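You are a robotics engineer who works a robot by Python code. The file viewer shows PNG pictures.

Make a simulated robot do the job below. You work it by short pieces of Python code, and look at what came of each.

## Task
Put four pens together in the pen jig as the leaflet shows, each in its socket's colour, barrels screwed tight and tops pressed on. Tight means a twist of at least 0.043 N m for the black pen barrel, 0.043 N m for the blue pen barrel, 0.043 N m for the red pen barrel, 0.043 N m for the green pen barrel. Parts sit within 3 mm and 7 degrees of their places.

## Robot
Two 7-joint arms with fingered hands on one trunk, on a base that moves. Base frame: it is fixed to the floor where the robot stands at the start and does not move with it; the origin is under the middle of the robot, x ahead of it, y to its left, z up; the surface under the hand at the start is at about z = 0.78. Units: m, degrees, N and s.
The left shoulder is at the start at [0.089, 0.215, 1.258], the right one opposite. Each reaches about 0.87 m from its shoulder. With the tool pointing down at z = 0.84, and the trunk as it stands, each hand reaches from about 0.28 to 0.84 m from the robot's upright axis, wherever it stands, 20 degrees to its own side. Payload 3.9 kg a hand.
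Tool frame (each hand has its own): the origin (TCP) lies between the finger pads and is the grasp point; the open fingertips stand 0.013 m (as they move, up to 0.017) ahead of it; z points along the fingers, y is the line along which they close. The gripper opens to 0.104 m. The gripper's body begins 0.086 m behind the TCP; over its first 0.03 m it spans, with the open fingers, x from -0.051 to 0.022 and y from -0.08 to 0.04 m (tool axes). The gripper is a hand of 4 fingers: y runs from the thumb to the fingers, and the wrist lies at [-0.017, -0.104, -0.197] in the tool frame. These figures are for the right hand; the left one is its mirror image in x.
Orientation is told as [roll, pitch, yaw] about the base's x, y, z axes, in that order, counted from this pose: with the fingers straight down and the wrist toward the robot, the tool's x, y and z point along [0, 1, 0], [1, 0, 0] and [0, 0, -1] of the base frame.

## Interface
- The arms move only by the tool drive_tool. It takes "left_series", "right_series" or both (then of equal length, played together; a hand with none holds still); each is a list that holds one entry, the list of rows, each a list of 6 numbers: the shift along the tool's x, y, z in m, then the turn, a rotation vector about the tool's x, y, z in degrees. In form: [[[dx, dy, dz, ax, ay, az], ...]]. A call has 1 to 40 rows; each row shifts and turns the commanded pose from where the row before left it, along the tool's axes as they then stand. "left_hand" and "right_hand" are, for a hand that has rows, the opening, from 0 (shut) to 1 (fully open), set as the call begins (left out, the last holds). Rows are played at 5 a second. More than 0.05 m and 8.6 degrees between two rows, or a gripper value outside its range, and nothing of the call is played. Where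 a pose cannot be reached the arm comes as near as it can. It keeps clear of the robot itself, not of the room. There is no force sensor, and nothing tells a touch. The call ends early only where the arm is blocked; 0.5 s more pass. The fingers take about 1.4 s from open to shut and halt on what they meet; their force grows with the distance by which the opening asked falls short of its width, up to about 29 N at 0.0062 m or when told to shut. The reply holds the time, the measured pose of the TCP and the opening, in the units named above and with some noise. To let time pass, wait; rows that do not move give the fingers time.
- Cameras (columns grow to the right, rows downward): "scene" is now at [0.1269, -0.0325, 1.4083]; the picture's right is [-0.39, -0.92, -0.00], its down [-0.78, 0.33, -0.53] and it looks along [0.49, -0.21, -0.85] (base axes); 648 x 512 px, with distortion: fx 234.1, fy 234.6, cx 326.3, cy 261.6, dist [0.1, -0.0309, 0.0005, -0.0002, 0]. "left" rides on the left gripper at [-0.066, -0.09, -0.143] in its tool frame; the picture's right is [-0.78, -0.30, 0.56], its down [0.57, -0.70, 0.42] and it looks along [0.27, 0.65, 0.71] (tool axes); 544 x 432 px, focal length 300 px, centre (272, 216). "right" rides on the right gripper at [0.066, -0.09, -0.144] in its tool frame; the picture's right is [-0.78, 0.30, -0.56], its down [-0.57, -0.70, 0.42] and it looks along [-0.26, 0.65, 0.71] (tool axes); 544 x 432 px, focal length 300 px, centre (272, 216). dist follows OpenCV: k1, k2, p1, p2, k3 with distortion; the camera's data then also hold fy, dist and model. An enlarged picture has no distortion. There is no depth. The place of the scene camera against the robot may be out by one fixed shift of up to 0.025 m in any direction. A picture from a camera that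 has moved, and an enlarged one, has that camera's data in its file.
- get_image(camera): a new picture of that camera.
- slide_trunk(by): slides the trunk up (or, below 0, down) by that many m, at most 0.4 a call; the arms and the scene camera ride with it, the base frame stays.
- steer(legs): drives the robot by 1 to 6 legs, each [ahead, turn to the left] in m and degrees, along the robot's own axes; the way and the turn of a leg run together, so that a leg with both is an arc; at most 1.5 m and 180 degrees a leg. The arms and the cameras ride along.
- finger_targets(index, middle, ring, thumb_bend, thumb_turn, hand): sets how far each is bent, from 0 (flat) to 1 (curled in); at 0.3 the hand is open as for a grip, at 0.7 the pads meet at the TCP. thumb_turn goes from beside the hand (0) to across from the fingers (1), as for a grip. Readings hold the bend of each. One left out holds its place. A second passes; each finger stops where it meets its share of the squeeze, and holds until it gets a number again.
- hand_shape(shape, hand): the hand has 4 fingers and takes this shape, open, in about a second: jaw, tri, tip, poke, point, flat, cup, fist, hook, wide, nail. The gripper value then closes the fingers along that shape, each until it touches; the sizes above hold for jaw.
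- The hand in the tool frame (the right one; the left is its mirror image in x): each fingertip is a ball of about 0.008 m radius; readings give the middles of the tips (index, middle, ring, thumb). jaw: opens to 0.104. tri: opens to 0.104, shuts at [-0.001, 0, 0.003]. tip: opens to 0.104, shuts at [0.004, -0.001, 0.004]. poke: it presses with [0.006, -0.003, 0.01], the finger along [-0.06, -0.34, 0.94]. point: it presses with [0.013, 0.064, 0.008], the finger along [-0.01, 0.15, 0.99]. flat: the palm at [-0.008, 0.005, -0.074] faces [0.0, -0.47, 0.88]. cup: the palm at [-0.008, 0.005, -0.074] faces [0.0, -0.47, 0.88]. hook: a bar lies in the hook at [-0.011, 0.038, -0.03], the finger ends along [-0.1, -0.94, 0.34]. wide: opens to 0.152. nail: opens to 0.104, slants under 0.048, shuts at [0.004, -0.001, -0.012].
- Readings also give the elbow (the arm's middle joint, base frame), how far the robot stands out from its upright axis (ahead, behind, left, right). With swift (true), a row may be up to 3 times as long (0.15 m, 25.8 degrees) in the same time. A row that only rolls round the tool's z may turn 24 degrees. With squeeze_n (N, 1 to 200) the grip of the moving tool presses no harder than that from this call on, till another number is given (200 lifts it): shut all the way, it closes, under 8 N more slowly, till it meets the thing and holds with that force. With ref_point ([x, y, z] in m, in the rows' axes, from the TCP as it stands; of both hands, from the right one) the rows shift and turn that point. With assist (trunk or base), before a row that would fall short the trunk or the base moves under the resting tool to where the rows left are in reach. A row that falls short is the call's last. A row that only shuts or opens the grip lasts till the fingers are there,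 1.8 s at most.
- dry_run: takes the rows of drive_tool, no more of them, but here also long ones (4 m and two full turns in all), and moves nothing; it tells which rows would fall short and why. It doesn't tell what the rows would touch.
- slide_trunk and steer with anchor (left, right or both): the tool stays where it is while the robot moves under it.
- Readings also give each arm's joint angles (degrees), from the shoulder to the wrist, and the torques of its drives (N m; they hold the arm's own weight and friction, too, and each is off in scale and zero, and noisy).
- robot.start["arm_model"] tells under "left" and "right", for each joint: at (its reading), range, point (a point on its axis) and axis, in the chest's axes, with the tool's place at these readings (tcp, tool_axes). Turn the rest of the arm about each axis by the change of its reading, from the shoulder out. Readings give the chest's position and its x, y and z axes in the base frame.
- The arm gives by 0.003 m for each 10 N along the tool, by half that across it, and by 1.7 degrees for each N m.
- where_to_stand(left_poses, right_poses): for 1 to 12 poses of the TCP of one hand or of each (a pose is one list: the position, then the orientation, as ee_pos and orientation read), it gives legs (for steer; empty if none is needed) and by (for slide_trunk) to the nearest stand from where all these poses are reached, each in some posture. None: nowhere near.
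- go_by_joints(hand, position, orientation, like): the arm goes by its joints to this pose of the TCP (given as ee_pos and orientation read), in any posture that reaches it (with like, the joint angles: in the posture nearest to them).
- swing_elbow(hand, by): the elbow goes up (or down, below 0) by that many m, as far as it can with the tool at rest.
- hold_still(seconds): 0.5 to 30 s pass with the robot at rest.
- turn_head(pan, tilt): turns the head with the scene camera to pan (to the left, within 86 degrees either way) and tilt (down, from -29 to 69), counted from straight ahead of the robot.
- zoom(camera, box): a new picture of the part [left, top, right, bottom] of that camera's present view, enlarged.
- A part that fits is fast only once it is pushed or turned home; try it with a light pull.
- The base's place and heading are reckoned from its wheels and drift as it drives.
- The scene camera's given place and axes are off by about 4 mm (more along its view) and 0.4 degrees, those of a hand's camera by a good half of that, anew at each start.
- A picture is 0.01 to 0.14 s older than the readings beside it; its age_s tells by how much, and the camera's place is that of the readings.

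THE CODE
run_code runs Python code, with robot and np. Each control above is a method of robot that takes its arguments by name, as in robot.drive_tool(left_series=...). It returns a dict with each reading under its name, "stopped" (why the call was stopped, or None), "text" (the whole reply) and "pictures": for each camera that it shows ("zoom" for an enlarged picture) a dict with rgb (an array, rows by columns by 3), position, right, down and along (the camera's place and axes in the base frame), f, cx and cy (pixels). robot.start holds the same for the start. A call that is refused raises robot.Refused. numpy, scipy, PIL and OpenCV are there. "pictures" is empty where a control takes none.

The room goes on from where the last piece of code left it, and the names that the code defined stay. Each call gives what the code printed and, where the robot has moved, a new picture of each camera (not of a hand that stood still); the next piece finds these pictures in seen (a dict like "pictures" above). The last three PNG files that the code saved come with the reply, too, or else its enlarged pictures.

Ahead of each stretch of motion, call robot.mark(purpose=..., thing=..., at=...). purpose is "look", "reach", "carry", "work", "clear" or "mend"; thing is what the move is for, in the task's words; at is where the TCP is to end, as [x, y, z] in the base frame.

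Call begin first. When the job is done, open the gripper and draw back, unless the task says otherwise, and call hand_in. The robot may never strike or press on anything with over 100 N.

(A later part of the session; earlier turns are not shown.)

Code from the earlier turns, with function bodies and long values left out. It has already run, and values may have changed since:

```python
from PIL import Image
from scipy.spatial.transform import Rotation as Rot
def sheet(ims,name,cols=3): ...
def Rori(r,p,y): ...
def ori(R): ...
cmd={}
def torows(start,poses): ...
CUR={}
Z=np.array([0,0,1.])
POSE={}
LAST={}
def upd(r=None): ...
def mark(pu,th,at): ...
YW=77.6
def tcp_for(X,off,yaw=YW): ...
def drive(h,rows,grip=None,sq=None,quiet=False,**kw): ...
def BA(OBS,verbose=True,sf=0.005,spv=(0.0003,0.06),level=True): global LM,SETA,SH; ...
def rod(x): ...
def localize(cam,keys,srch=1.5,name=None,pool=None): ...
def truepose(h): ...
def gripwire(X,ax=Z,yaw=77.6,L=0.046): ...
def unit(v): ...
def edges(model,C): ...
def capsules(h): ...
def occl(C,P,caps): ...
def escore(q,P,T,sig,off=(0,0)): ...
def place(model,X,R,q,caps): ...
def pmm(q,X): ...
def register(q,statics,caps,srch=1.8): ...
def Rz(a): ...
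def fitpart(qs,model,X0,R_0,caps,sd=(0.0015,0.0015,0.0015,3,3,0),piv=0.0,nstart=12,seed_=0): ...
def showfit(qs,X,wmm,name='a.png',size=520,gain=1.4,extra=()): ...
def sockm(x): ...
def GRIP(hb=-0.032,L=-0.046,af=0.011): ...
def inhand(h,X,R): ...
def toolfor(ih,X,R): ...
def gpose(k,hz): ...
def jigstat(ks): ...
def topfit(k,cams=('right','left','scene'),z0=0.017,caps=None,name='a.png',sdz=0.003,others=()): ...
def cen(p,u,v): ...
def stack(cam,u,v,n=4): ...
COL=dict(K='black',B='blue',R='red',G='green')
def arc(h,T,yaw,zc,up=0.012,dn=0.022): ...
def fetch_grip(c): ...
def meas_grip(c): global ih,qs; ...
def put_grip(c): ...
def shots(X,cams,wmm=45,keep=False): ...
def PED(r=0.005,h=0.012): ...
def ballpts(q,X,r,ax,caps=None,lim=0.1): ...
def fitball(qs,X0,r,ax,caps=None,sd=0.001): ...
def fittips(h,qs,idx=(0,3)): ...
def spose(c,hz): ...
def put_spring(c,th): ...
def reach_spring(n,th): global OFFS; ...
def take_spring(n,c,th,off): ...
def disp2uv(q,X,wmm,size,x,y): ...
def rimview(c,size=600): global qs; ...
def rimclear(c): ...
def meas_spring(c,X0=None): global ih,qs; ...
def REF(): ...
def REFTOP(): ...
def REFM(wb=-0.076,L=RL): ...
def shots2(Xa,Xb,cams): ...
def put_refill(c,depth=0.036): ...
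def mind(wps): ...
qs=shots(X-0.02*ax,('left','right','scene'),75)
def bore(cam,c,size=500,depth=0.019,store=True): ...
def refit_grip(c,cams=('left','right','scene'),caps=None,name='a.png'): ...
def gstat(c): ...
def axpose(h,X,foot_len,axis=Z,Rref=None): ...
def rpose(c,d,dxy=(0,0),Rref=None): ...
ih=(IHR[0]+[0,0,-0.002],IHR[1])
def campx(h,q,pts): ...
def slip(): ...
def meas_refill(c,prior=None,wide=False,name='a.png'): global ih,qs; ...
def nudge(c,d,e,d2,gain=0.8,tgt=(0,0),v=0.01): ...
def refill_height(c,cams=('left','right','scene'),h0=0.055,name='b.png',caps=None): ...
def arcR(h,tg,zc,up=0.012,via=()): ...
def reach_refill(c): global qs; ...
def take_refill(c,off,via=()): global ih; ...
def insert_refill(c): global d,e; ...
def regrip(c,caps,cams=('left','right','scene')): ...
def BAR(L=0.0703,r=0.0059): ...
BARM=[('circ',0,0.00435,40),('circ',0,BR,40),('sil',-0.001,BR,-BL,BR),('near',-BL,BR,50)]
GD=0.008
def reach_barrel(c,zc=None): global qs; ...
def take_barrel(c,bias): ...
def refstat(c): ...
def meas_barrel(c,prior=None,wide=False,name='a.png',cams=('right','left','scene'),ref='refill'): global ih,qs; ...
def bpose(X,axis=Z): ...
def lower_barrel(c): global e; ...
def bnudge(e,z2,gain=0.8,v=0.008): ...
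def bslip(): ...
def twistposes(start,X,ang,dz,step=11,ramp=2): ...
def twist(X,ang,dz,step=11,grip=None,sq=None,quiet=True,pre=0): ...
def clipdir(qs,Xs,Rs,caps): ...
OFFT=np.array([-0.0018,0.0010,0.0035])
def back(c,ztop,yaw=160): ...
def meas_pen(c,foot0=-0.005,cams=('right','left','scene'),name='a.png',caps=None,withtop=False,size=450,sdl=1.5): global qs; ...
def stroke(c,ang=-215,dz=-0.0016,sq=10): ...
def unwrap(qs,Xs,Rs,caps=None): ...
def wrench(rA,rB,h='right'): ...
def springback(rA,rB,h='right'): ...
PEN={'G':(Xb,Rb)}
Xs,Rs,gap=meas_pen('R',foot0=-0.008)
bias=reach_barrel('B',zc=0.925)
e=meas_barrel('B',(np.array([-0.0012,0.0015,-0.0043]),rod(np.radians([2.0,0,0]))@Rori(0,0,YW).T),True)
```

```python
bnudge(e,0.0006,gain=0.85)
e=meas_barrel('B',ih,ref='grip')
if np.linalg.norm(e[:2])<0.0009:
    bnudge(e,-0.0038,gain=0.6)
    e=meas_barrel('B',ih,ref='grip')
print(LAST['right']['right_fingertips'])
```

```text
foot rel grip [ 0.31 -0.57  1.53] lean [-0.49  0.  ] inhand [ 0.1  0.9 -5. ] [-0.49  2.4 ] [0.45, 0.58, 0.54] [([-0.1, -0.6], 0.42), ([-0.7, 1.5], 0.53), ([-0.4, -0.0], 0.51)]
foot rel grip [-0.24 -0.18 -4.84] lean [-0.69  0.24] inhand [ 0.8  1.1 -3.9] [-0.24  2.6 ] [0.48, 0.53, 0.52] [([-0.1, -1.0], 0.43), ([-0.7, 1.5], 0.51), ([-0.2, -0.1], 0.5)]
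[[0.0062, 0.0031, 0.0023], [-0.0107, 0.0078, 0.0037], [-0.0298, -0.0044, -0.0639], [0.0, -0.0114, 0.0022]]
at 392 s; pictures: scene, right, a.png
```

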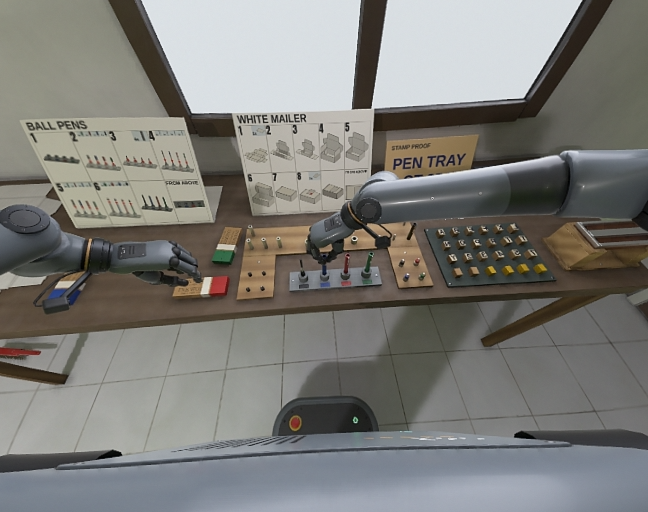

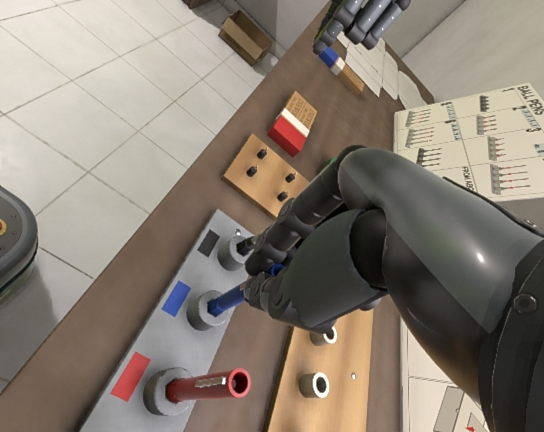

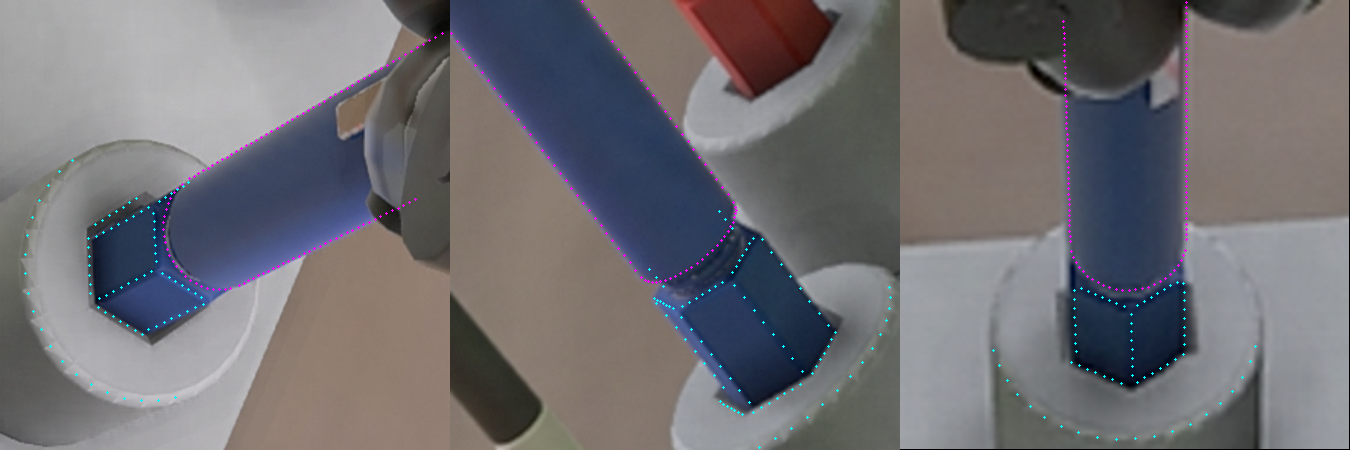

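```python
def first_stroke(c,ang=-133):
    Xs,Rs,gap=meas_pen(c,foot0=-0.0045,name=None)
    sheet(unwrap(qs,Xs,Rs),'b0.png',1)
    P,R=cmd['right']
    mark('work',COL[c]+' pen barrel',P)
    Xax=P+R@np.array([ih[0][0]*0.5-0.0004,0.0016,0.003])
    ps=twistposes(cmd['right'],Xax,ang,-0.0006,11)
    sh=(LM['H'+c]-Xs)*[1,1,0]*0.6+Z*(-0.0011)+np.array([0.0012,-0.0005,0])
    ps=[(p+Z*sh[2]*min(1,(i+1)/2)+sh*[1,1,0]*(i+1)/len(ps),r_) for i,(p,r_) in enumerate(ps)]
    rows=torows(cmd['right'],ps)
    t=robot.dry_run(right_series=[rows])['text']; assert t.startswith('every row'),t
    drive('right',rows,None,None,True,swift=True)
    print(LAST['right']['right_fingertips'],ori(cmd['right'][1]))
    Xs,Rs,gap=meas_pen(c,foot0=-0.005,cams=('right','left'))
    sheet(unwrap(qs,Xs,Rs),'b.png',1)
    return Xs,Rs,gap
Xs,Rs,gap=first_stroke('B')
```

```text
B barrel top rel socket [-1.61  0.27 87.84] lean [-1.  0.] grip top z 22.20 gap 3.65 hex yaw -0.2 clip (np.float32(0.047619686), np.float64(48.0)) [0.49, 0.53, 0.55] [0.36, 0.5, 0.6]
[[0.0073, 0.0042, 0.0034], [-0.0107, 0.0098, 0.0041], [-0.0298, -0.0044, -0.0639], [0.0002, -0.01, 0.0016]] [ -0.9687  -2.5068 -55.3771]
B barrel top rel socket [-6.82 -0.09 88.12] lean [-4.1 -0.7] grip top z 22.78 gap 3.51 hex yaw -0.7 clip (np.float32(7.22044), np.float64(64.0)) [0.63, 0.58] [0.38, 0.51]
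at 396 s; pictures: scene, right, b0.png, a.png, b.png
```

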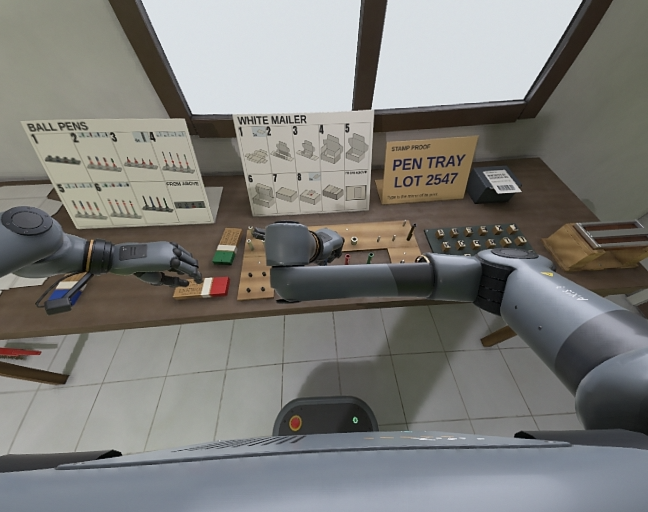

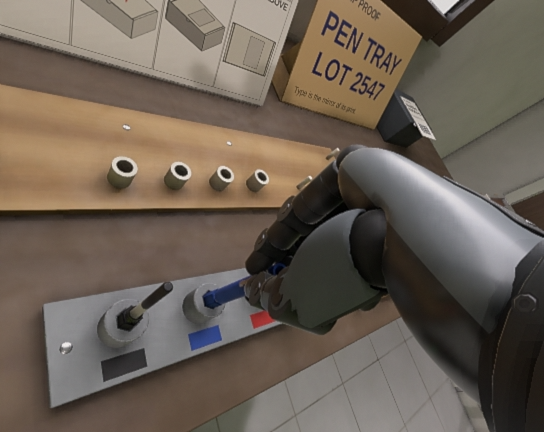

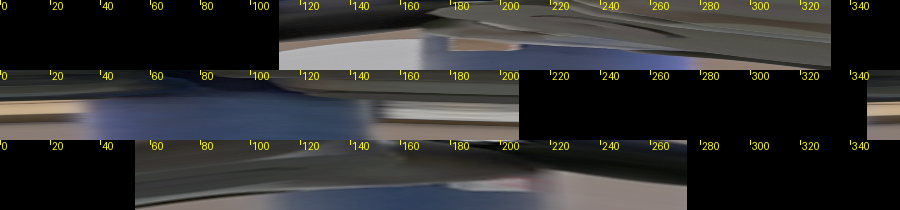

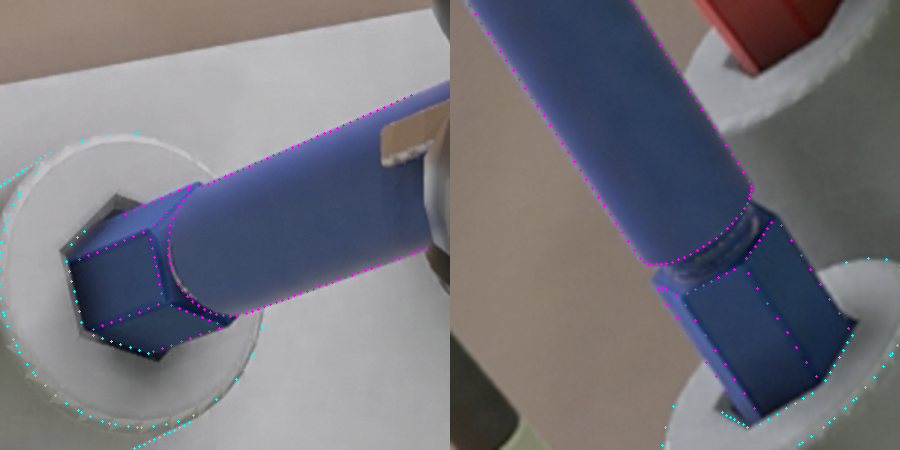

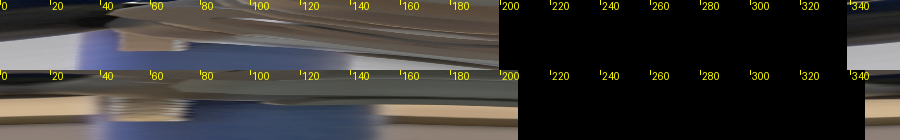

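```python
r=LAST['right']; print(r['text'][:1600])
print(cmd['right'][0],POSE['right'][0],(POSE['right'][0]-cmd['right'][0])*1e3, np.degrees(Rot.from_matrix(POSE['right'][1]@cmd['right'][1].T).as_rotvec()))
print('inhand',inhand('right',Xs,Rs)[0]*1e3, [q['reg'] for q in qs])
sheet([Image.fromarray(CUR['left']['rgb'])],'a.png',1)
```

```text
t: 395.8
left_ee_pos: [0.4103, 0.1919, 0.9131]
left_orientation: [-0.1, -15.0, -86.0]
left_width: 0.0155
left_shape: tip
left_bend: [0.63, 0.93, 0.95, 0.64, 1.0]
left_fingertips: [[-0.0078, 0.0148, 0.0059], [0.0108, -0.0044, -0.0465], [0.0304, -0.0069, -0.0539], [-0.0004, -0.0168, 0.0027]]
left_joint angles: [-11.8, 89.1, -6.7, 115.9, 133.9, -47.3, -75.4]
left_joint torques: [7.33, 11.97, 8.93, 2.28, 0.18, 0.17, -0.04]
left_elbow: [0.1307, 0.4846, 1.2225]
right_ee_pos: [0.3882, -0.1219, 0.8917]
right_orientation: [-0.8, -2.6, -54.7]
right_width: 0.0035
right_shape: tri
right_bend: [0.71, 0.69, 1.0, 0.68, 1.0]
right_fingertips: [[0.0073, 0.0042, 0.0034], [-0.0107, 0.0098, 0.0041], [-0.0298, -0.0044, -0.0639], [0.0002, -0.01, 0.0016]]
right_joint angles: [49.9, 25.5, -76.3, 109.3, 21.2, -115.0, 122.7]
right_joint torques: [11.66, 0.03, 5.3, 4.78, -0.67, -0.94, -0.11]
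right_elbow: [0.1533, -0.3466, 1.0707]
right joints allow a turn about the tool's z of: [40.0, -120.0]
trunk travel left (down, up): [-0.685, 0.255]
robot x, y, heading: [-0.0731, 0.0124, -15.0]
stands out: [0.525, 0.244, 0.577, 0.339]
chest position: [-0.0742, 0.0102, 1.2328]
chest axes: [[0.9666, -0.2562, -0.0006], [0.2562, 0.9666, -0.0005], [0.0007, 0.0003, 1.0]]
head pan, tilt: [-2.0, 57.1]
[ 0.3941 -0.1231  0.8928] [ 0.3893 -0.1215  0.8924] [-4.8049  1.5826 -0.3832] [-0.0633 -0.1947  0.5687]
inhand [-7.2525 -3.0544 -6.3019] [(array([ 0.6215, -0.2904]), np.float64(0.3756982982158661), 134), (array([-0.381 ,  1.1709]), np.float64(0.5072356462478638), 138)]
at 396 s; pictures: a.png
```

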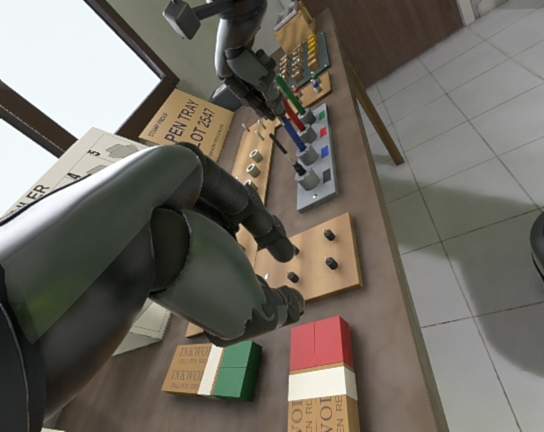

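```python
def back(c,ztop,yaw=160,op=0.26):
    P,R=cmd['right']; y0=ori(R)[2]; A_=np.r_[LM['H'+c][:2],ztop-GD]
    ps=twistposes((P,R),A_,yaw-y0,0,17); Pe,Re=tcp_for(A_,OFFT,yaw),Rori(0,0,yaw)
    dP=Rz(-(yaw-y0))@(Pe-ps[-1][0]); dR=Rot.from_matrix(ps[-1][1].T@Re).as_rotvec(); out=[]
    for i,(p,r_) in enumerate(ps):
        t=min(1,(i+1)/(0.6*len(ps))); out.append((p+(r_@R.T)@dP*t,r_@rod(dR*t)))
    rows=[[0.]*6]*3+torows(cmd['right'],out)
    t=robot.dry_run(right_series=[rows])['text']; assert t.startswith('every row'),t
    return drive('right',rows,op,None,True,swift=True)
r=back('B',LM['HB'][2]+0.0875,yaw=174,op=0.30)
print(r['right_joint angles'],(POSE['right'][0]-cmd['right'][0])*1e3, r['text'].split('right joints allow')[1][:60])
Xs,Rs,gap=meas_pen('B',foot0=-0.005)
sheet(unwrap(qs,Xs,Rs),'b.png',1)
```

```text
[80.1, 23.9, -84.7, 73.9, 116.9, -97.2, -125.8] [-3.6535  0.9645 -1.2237]  a turn about the tool's z of: [100.0, -70.0]
trunk travel l
B barrel top rel socket [-0.86  0.59 87.54] lean [-0.5  0.3] grip top z 22.27 gap 3.27 hex yaw -1.8 clip (np.float32(7.0594683), np.float64(132.0)) [0.48, 0.59, 0.13] [0.45, 0.49, 0.58]
at 401 s; pictures: scene, right, a.png, b.png
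```

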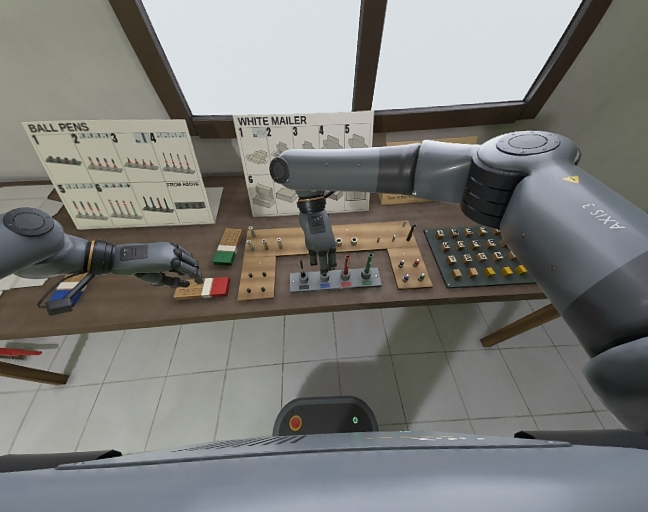

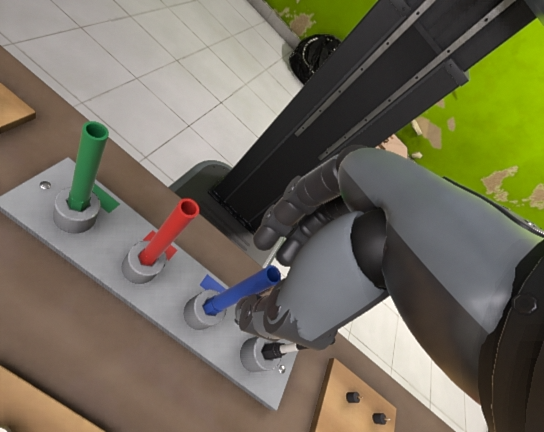

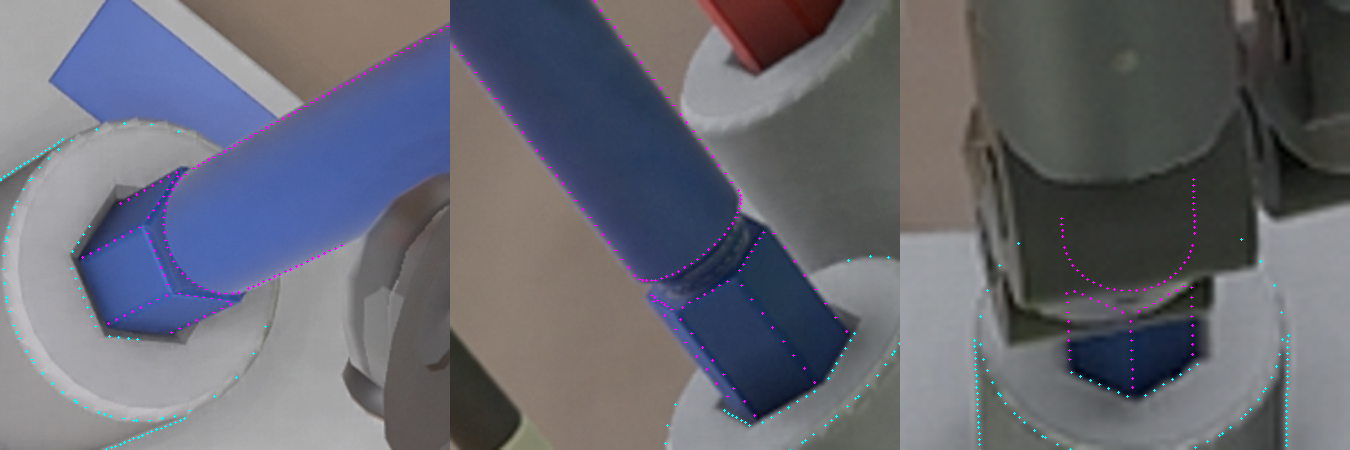

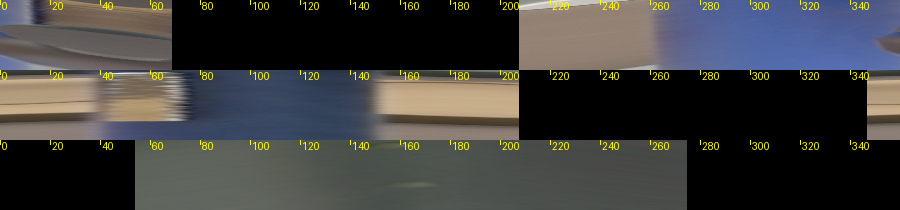

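```python
print(r['right_ee_pos'],cmd['right'][0],POSE['right'][0])
for cam in ['right']:
    p=CUR[cam]; print(p['position'])
use=[q for q in qs[:2]]
print([q['reg'] for q in qs])
P,R=cmd['right']
# where the socket lies in the tool frame, from the hand camera alone (registered) and the left camera
q2=shots(np.r_[LM['HB'][:2],0.892],('right','left','scene'),75)
caps=capsules('right')
for q in q2: register(q,[(BARM,Xs,Rs)],caps,2.5)
print([(q['reg'][0].round(1),round(q['reg'][1],2)) for q in q2])
tp=fittips('right',[q for q in q2 if q['reg'][1]>0.3],(0,1,3)); showfit(q2,np.r_[LM['HB'][:2],0.892],65,'b.png',size=400)
t=np.array(LAST['right']['right_fingertips'])[[0,1,3]]
print('offset (base mm)',(np.mean(tp,0)-(P+R@t.mean(0)))*1e3)
```

```text
[0.3903, -0.126, 0.8929] [ 0.394  -0.1262  0.894 ] [ 0.3903 -0.1253  0.8928]
[ 0.4746 -0.1994  1.0358]
[(array([-1.2084,  0.249 ]), np.float64(0.4469507932662964), 132), (array([-0.5727,  1.4032]), np.float64(0.4932451546192169), 138), (array([0.2678, 0.2628]), np.float64(0.577309787273407), 131)]
[(array([-0.9,  0.1]), np.float64(0.55)), (array([-0.6,  1.6]), np.float64(0.64)), (array([ 2.3, -0.3]), np.float64(0.2))]
 tip 0 seen in tool [ 9.7 23.7  4. ] read [ 9.5 22.7  4.6] 1.5
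 tip 1 seen in tool [-10.3  25.5   2.3] read [-11.5  23.3   3.4] 15.0
 tip 3 seen in tool [ -0.5 -21.8   1.9] read [ -0.2 -23.6   3.1] 11.9
offset (base mm) [-1.6909 -0.1884  0.9825]
at 401 s; pictures: b.png
```

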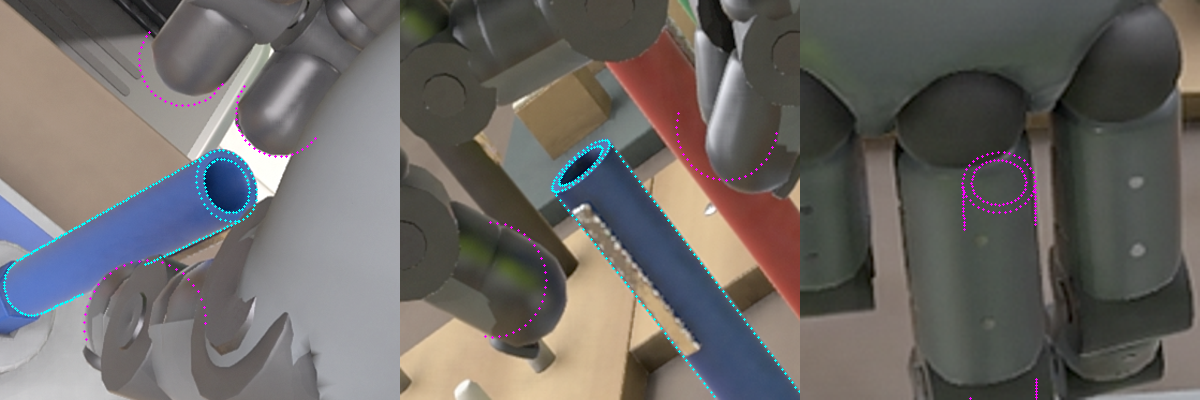

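```python
P,R=cmd['right']; cmd['right']=(P+np.array([-0.0028,0.0007,0]),R)
def stroke(c,ang=-215,dz=-0.0016,sq=10,fix=False):
    P,R=cmd['right']; A_=np.r_[LM['H'+c][:2],P[2]]; rows=[[0.]*6]
    if fix:
        T=tcp_for(A_,OFFT*[1,1,0],R); rows=torows(cmd['right'],[(T,R)])+rows
    drive('right',rows,grip=0,sq=sq,quiet=True)
    return twist(A_,ang,dz,step=12)
def rep(c,f0):
    global Xs,Rs,gap
    r=LAST['right']; print(r['right_fingertips'],'yaw %.0f'%ori(cmd['right'][1])[2],'j6',r['right_joint angles'][5],'meas-cmd',((POSE['right'][0]-cmd['right'][0])*1e3).round(1))
    Xs,Rs,gap=meas_pen(c,foot0=f0,cams=('right','left'))
    return unwrap(qs,Xs,Rs)
stroke('B',ang=-220,fix=True); ims=rep('B',-0.0057)
sheet(ims,'b.png',1)
```

```text
[[0.0079, 0.011, 0.0039], [-0.0106, 0.0073, 0.0039], [-0.0304, -0.0053, -0.0646], [0.0005, -0.0075, 0.0027]] yaw -46 j6 -104.2 meas-cmd [-1.   0.  -0.7]
B barrel top rel socket [ 2.4  -0.01 86.51] lean [ 1.7 -0.3] grip top z 22.24 gap 2.30 hex yaw -2.8 clip (np.float32(2.319992), np.float64(156.0)) [0.64, 0.55] [0.4, 0.5]
at 407 s; pictures: scene, right, a.png, b.png
```

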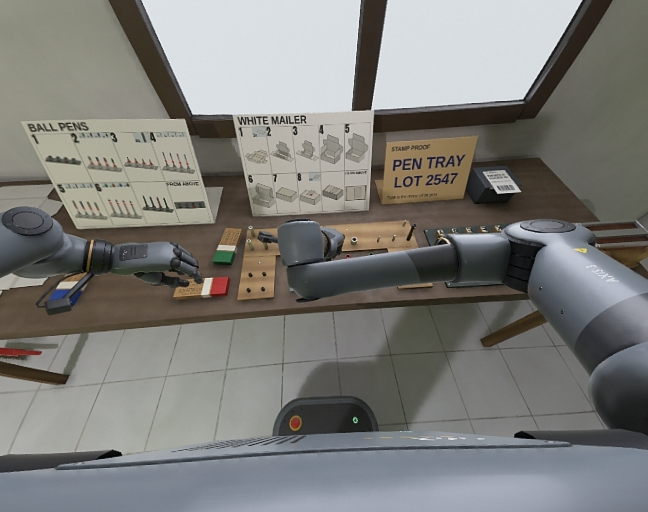

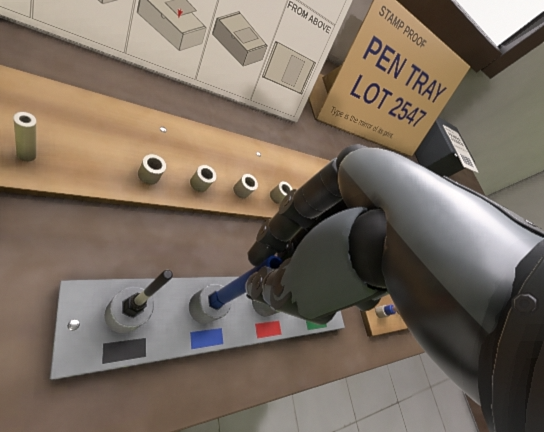

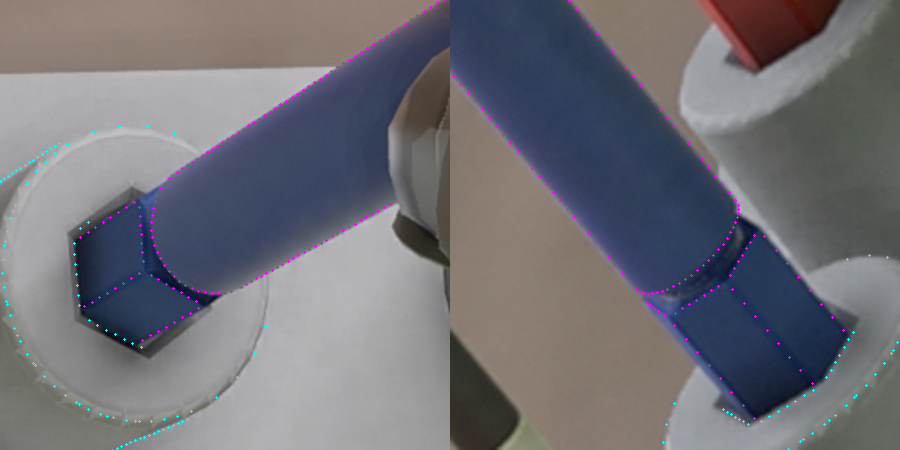

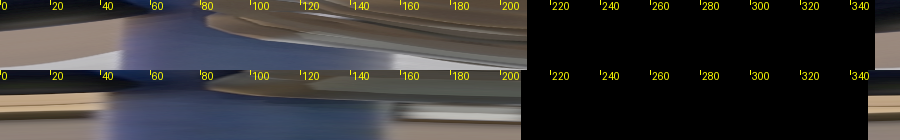

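```python
ims=[]
for i in range(3):
    back('B',LM['HB'][2]+0.0867-0.00072*i,yaw=172)
    stroke('B',ang=-220); ims+=rep('B',-0.0063-0.0007*i)
    if Xs[2]-LM['HB'][2]>0.0872-0.0007*i or np.linalg.norm((Xs-LM['HB'])[:2])>0.0058: print('check'); break
sheet(ims,'b.png',1)
```

```text
[[0.0074, 0.0065, 0.0034], [-0.0102, 0.011, 0.0039], [-0.0301, -0.0035, -0.064], [-0.0011, -0.0092, 0.0021]] yaw -48 j6 -104.2 meas-cmd [-1.5  2.4 -2.4]
B barrel top rel socket [-3.46 -0.41 86.08] lean [-2.1 -0.6] grip top z 22.34 gap 1.78 hex yaw -2.8 clip (np.float32(3.4767041), np.float64(28.0)) [0.57, 0.55] [0.38, 0.51]
[[0.0069, 0.0057, 0.0042], [-0.0104, 0.0096, 0.0038], [-0.03, -0.0037, -0.0652], [-0.0001, -0.012, 0.0031]] yaw -48 j6 -107.3 meas-cmd [-1.3  1.5 -1.8]
B barrel top rel socket [-1.53 -0.55 83.77] lean [-0.9 -0.3] grip top z 21.96 gap -0.18 hex yaw -3.8 clip (np.float32(5.136165), np.float64(136.0)) [0.57, 0.57] [0.4, 0.5]
[[0.0086, 0.0089, 0.0028], [-0.0108, 0.0086, 0.0021], [-0.0294, -0.0039, -0.0639], [-0.0013, -0.0091, 0.0016]] yaw -48 j6 -105.6 meas-cmd [-2.2  1.7 -2.5]
B barrel top rel socket [ 0.65  0.97 84.67] lean [0.5 0.4] grip top z 22.80 gap -0.12 hex yaw -5.0 clip (np.float32(1.4224195), np.float64(60.0)) [0.61, 0.57] [0.41, 0.51]
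at 443 s; pictures: scene, right, a.png, b.png
```

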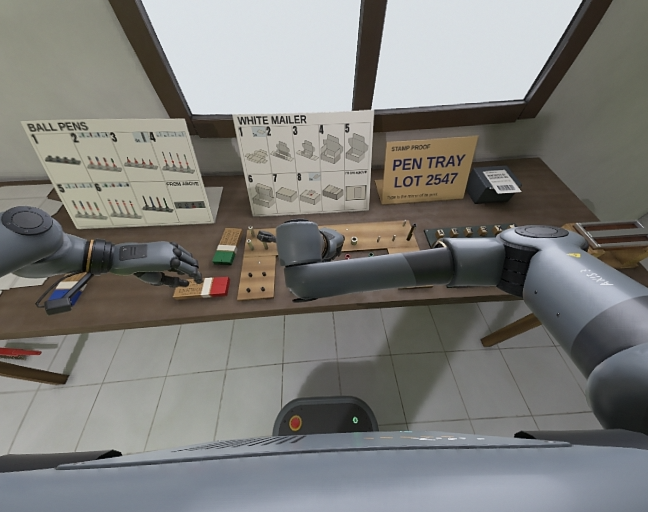

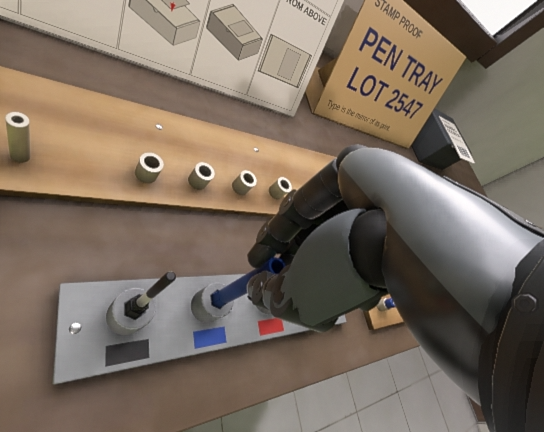

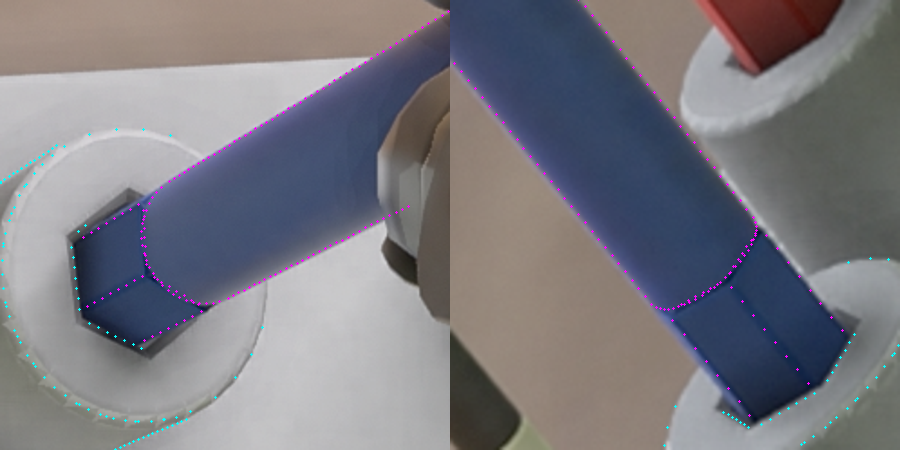

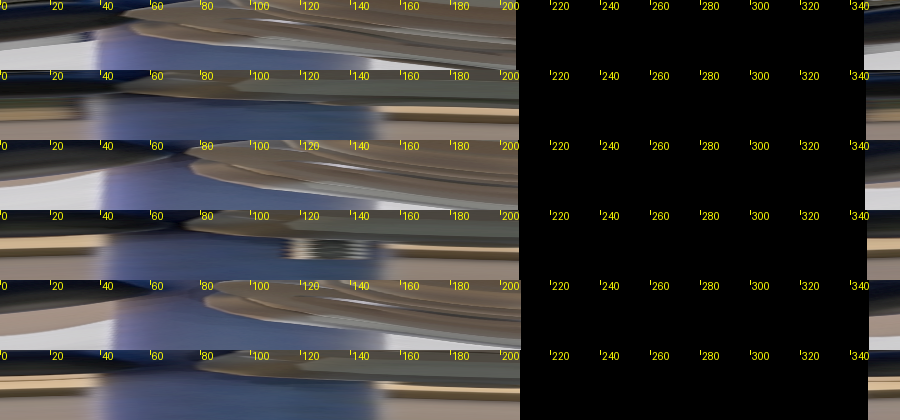

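```python
back('B',LM['HB'][2]+0.0850,yaw=158)
print(((POSE['right'][0]-cmd['right'][0])*1e3).round(1))
Xs,Rs,gap=meas_pen('B',foot0=-0.0078)
sheet(unwrap(qs,Xs,Rs),'b.png',1)
```

```text
[-4.  -0.2 -2.5]
B barrel top rel socket [ 2.23 -0.75 84.54] lean [ 1.5 -0.4] grip top z 22.66 gap -0.10 hex yaw 0.3 clip (np.float32(12.5666275), np.float64(296.0)) [0.41, 0.59, 0.33] [0.43, 0.48, 0.58]
at 448 s; pictures: scene, right, a.png, b.png
```

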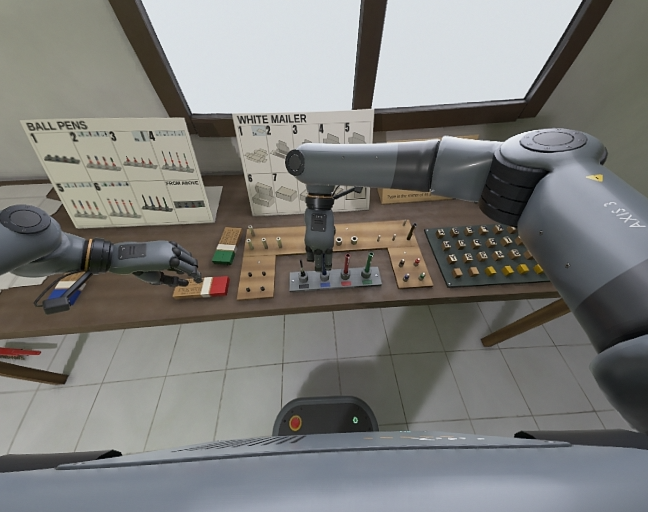

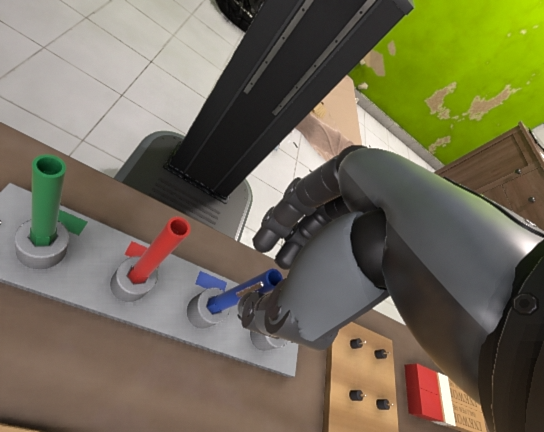

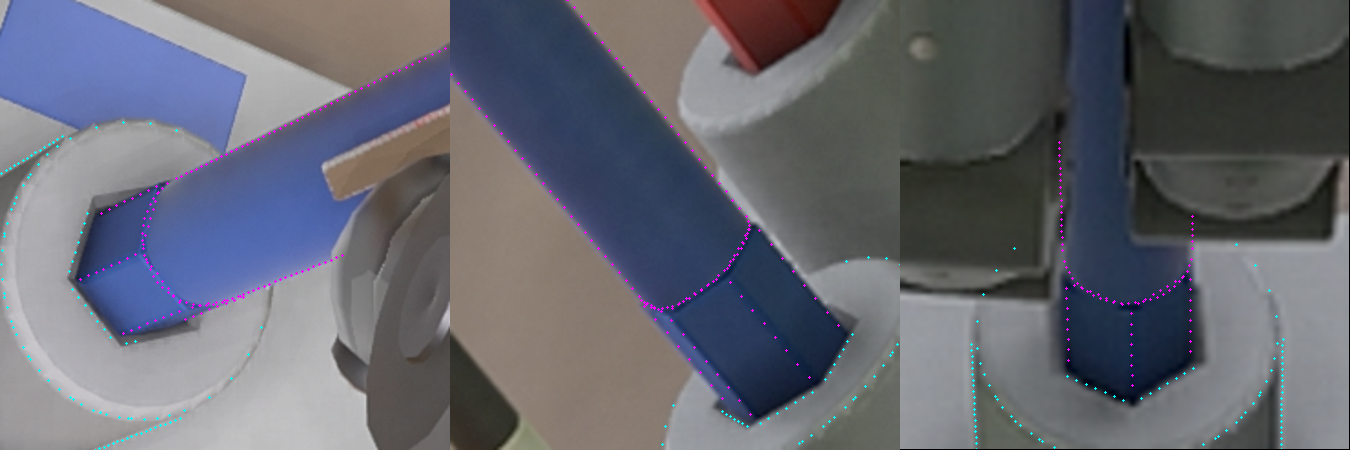

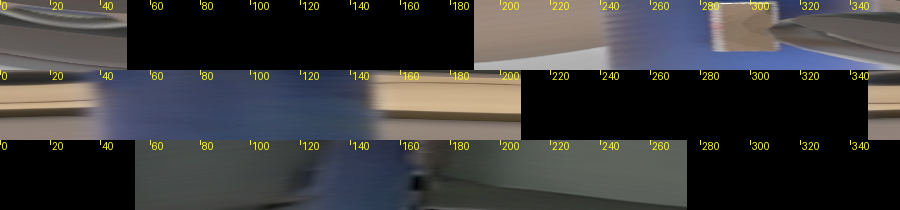

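```python
P,R=cmd['right']; cmd['right']=(P+np.array([-0.0022,0.0005,-0.002]),R)
stroke('B',ang=-104,dz=-0.0006,sq=22,fix=True)
r1=robot.hold_still(seconds=0.5); upd(); p1=robot.get_image(camera='right')
print(r1['right_fingertips'],r1['right_joint torques'],((POSE['right'][0]-cmd['right'][0])*1e3).round(1))
Xs,Rs,gap=meas_pen('B',foot0=-0.008)
sheet(unwrap(qs,Xs,Rs),'b.png',1)
```

```text
[[0.0082, 0.0114, 0.0036], [-0.0112, -0.0012, 0.0011], [-0.0304, -0.0041, -0.0642], [-0.0016, -0.0074, 0.0014]] [13.36, 3.21, 6.87, 1.37, -0.68, 0.82, 0.1] [-1.4  0.1 -1.3]
B barrel top rel socket [ 0.07  4.48 85.18] lean [0.2 3. ] grip top z 22.50 gap 0.76 hex yaw 0.6 clip (np.float32(10.190676), np.float64(208.0)) [0.52, 0.53, 0.59] [0.46, 0.48, 0.62]
at 452 s; pictures: scene, right, a.png, b.png
```

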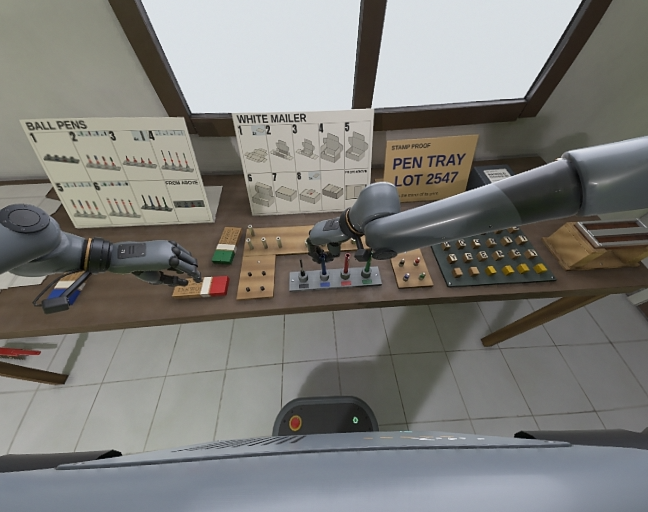

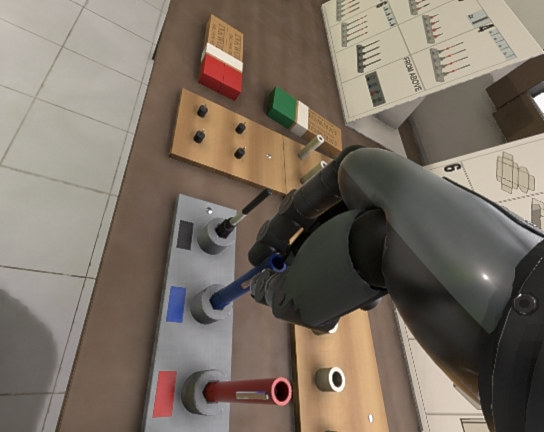

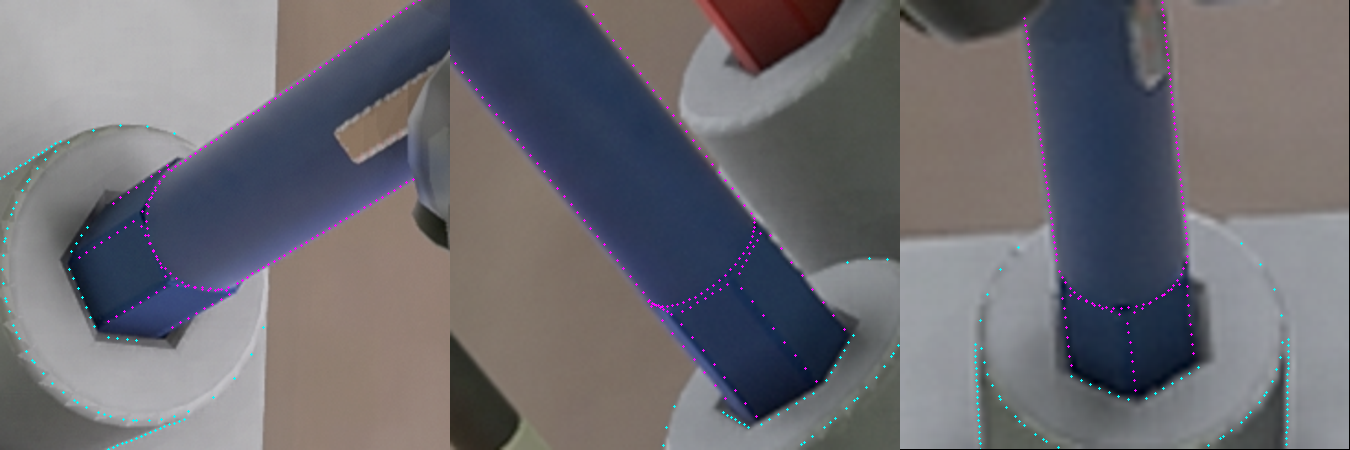

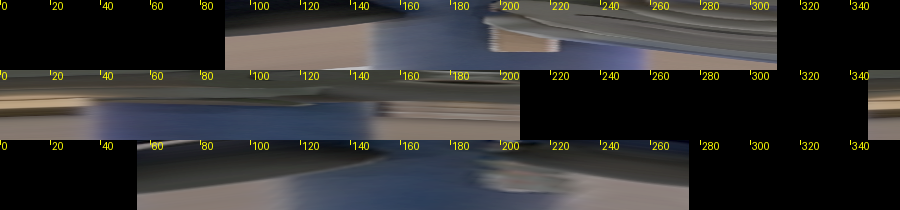

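```python
P,R=cmd['right']; d_=np.array([0,0.003,0]); A_=np.r_[LM['HB'][:2],P[2]]+d_
ps=twistposes(cmd['right'],A_,-72,-0.0003,8)
ps=[(p-d_*min(1,(i+1)/4),r_) for i,(p,r_) in enumerate(ps)]
rows=torows(cmd['right'],ps)+[[0.]*6]*2
t=robot.dry_run(right_series=[rows])['text']; assert t.startswith('every row'),t
rA=drive('right',rows,None,None,True,swift=True)
print(rA['right_fingertips'],ori(cmd['right'][1]),rA['right_joint torques'])
Xs,Rs,gap=meas_pen('B',foot0=-0.008)
sheet(unwrap(qs,Xs,Rs),'b.png',1)
```

```text
[[0.008, 0.0093, 0.0038], [-0.0111, 0.0041, 0.0032], [-0.0304, -0.0041, -0.0642], [0.0052, -0.0048, 0.001]] [  0.   0. -18.] [12.12, 2.29, 6.04, 3.71, -0.8, 0.07, 0.12]
B barrel top rel socket [ 0.54 -1.36 85.19] lean [ 0.5 -0.9] grip top z 22.53 gap 0.68 hex yaw -6.6 clip (np.float32(5.480751), np.float64(160.0)) [0.59, 0.58] [0.46, 0.51, 0.21]
at 455 s; pictures: scene, right, a.png, b.png
```

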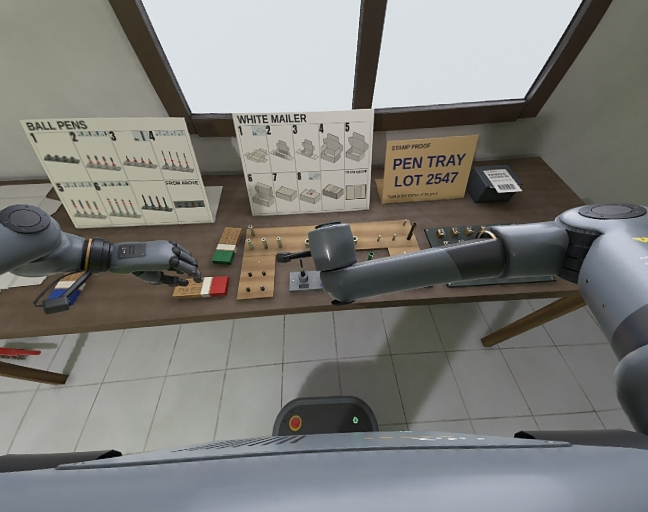

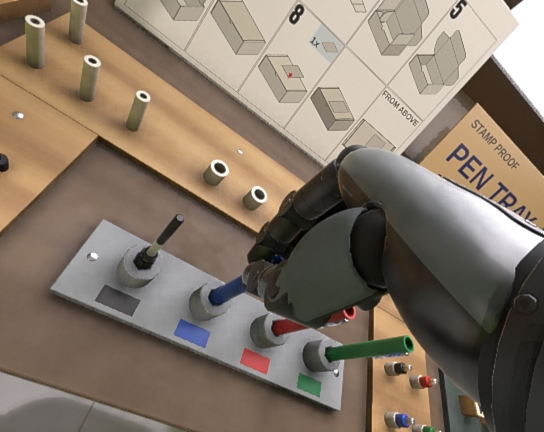

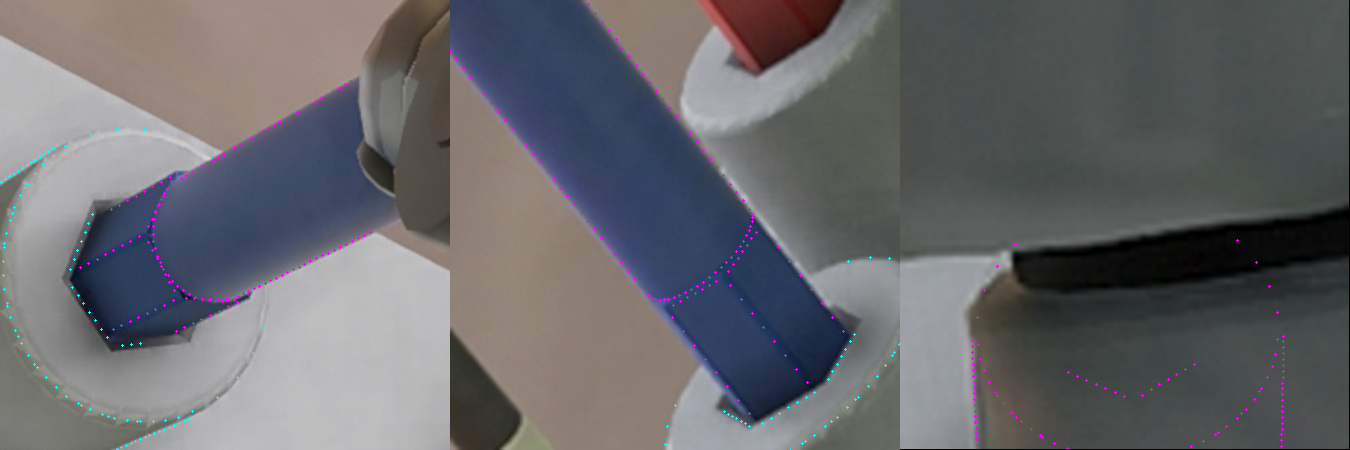

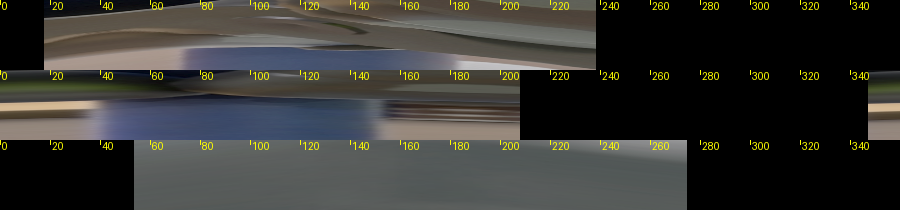

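```python
rL=robot.hold_still(seconds=0.5); pa=robot.get_image(camera='right')
rB=drive('right',[[0.]*6],grip=0.26,quiet=True); pb=robot.get_image(camera='right')
springback(pa,pb); wrench(rL,rB); print(rA['right_joint torques'],rL['right_joint torques'],rB['right_joint torques']); print(rL['right_joint angles'],rB['right_joint angles'],rL['right_fingertips'])
Xs,Rs,gap=meas_pen('B',foot0=-0.008)
sheet(unwrap(qs,Xs,Rs),'b.png',1)
```

```text
spring-back: shift mm [-0.1   0.26 -0.35] turn deg [ 0.198  0.147 -0.161] sd [0.011 0.022 0.01 ] n 299 res px 0.160 -> twist 0.095 N m
dtorque [-1.53  0.5  -0.96  0.05  0.6   0.16  0.07] F [-1.2 -0.9 -2.1] M [0.375 0.034 0.08 ] sd Mz 0.059
[12.12, 2.29, 6.04, 3.71, -0.8, 0.07, 0.12] [11.75, 2.77, 6.13, 4.01, -0.83, 0.03, 0.15] [13.28, 2.27, 7.09, 3.96, -1.43, -0.13, 0.08]
[59.7, 44.6, -87.7, 122.1, 22.9, -83.1, 102.2] [59.7, 44.6, -87.6, 122.1, 23.1, -83.0, 102.3] [[0.008, 0.0093, 0.0038], [-0.0111, 0.0041, 0.0032], [-0.0304, -0.0041, -0.0642], [0.0051, -0.0059, 0.0007]]
B barrel top rel socket [ 0.33  0.43 83.89] lean [0.5 0.2] grip top z 22.44 gap -0.54 hex yaw -3.5 clip (np.float32(18.298658), np.float64(184.0)) [0.61, 0.54] [0.45, 0.5, 0.2]
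at 457 s; pictures: scene, right, a.png, b.png
```

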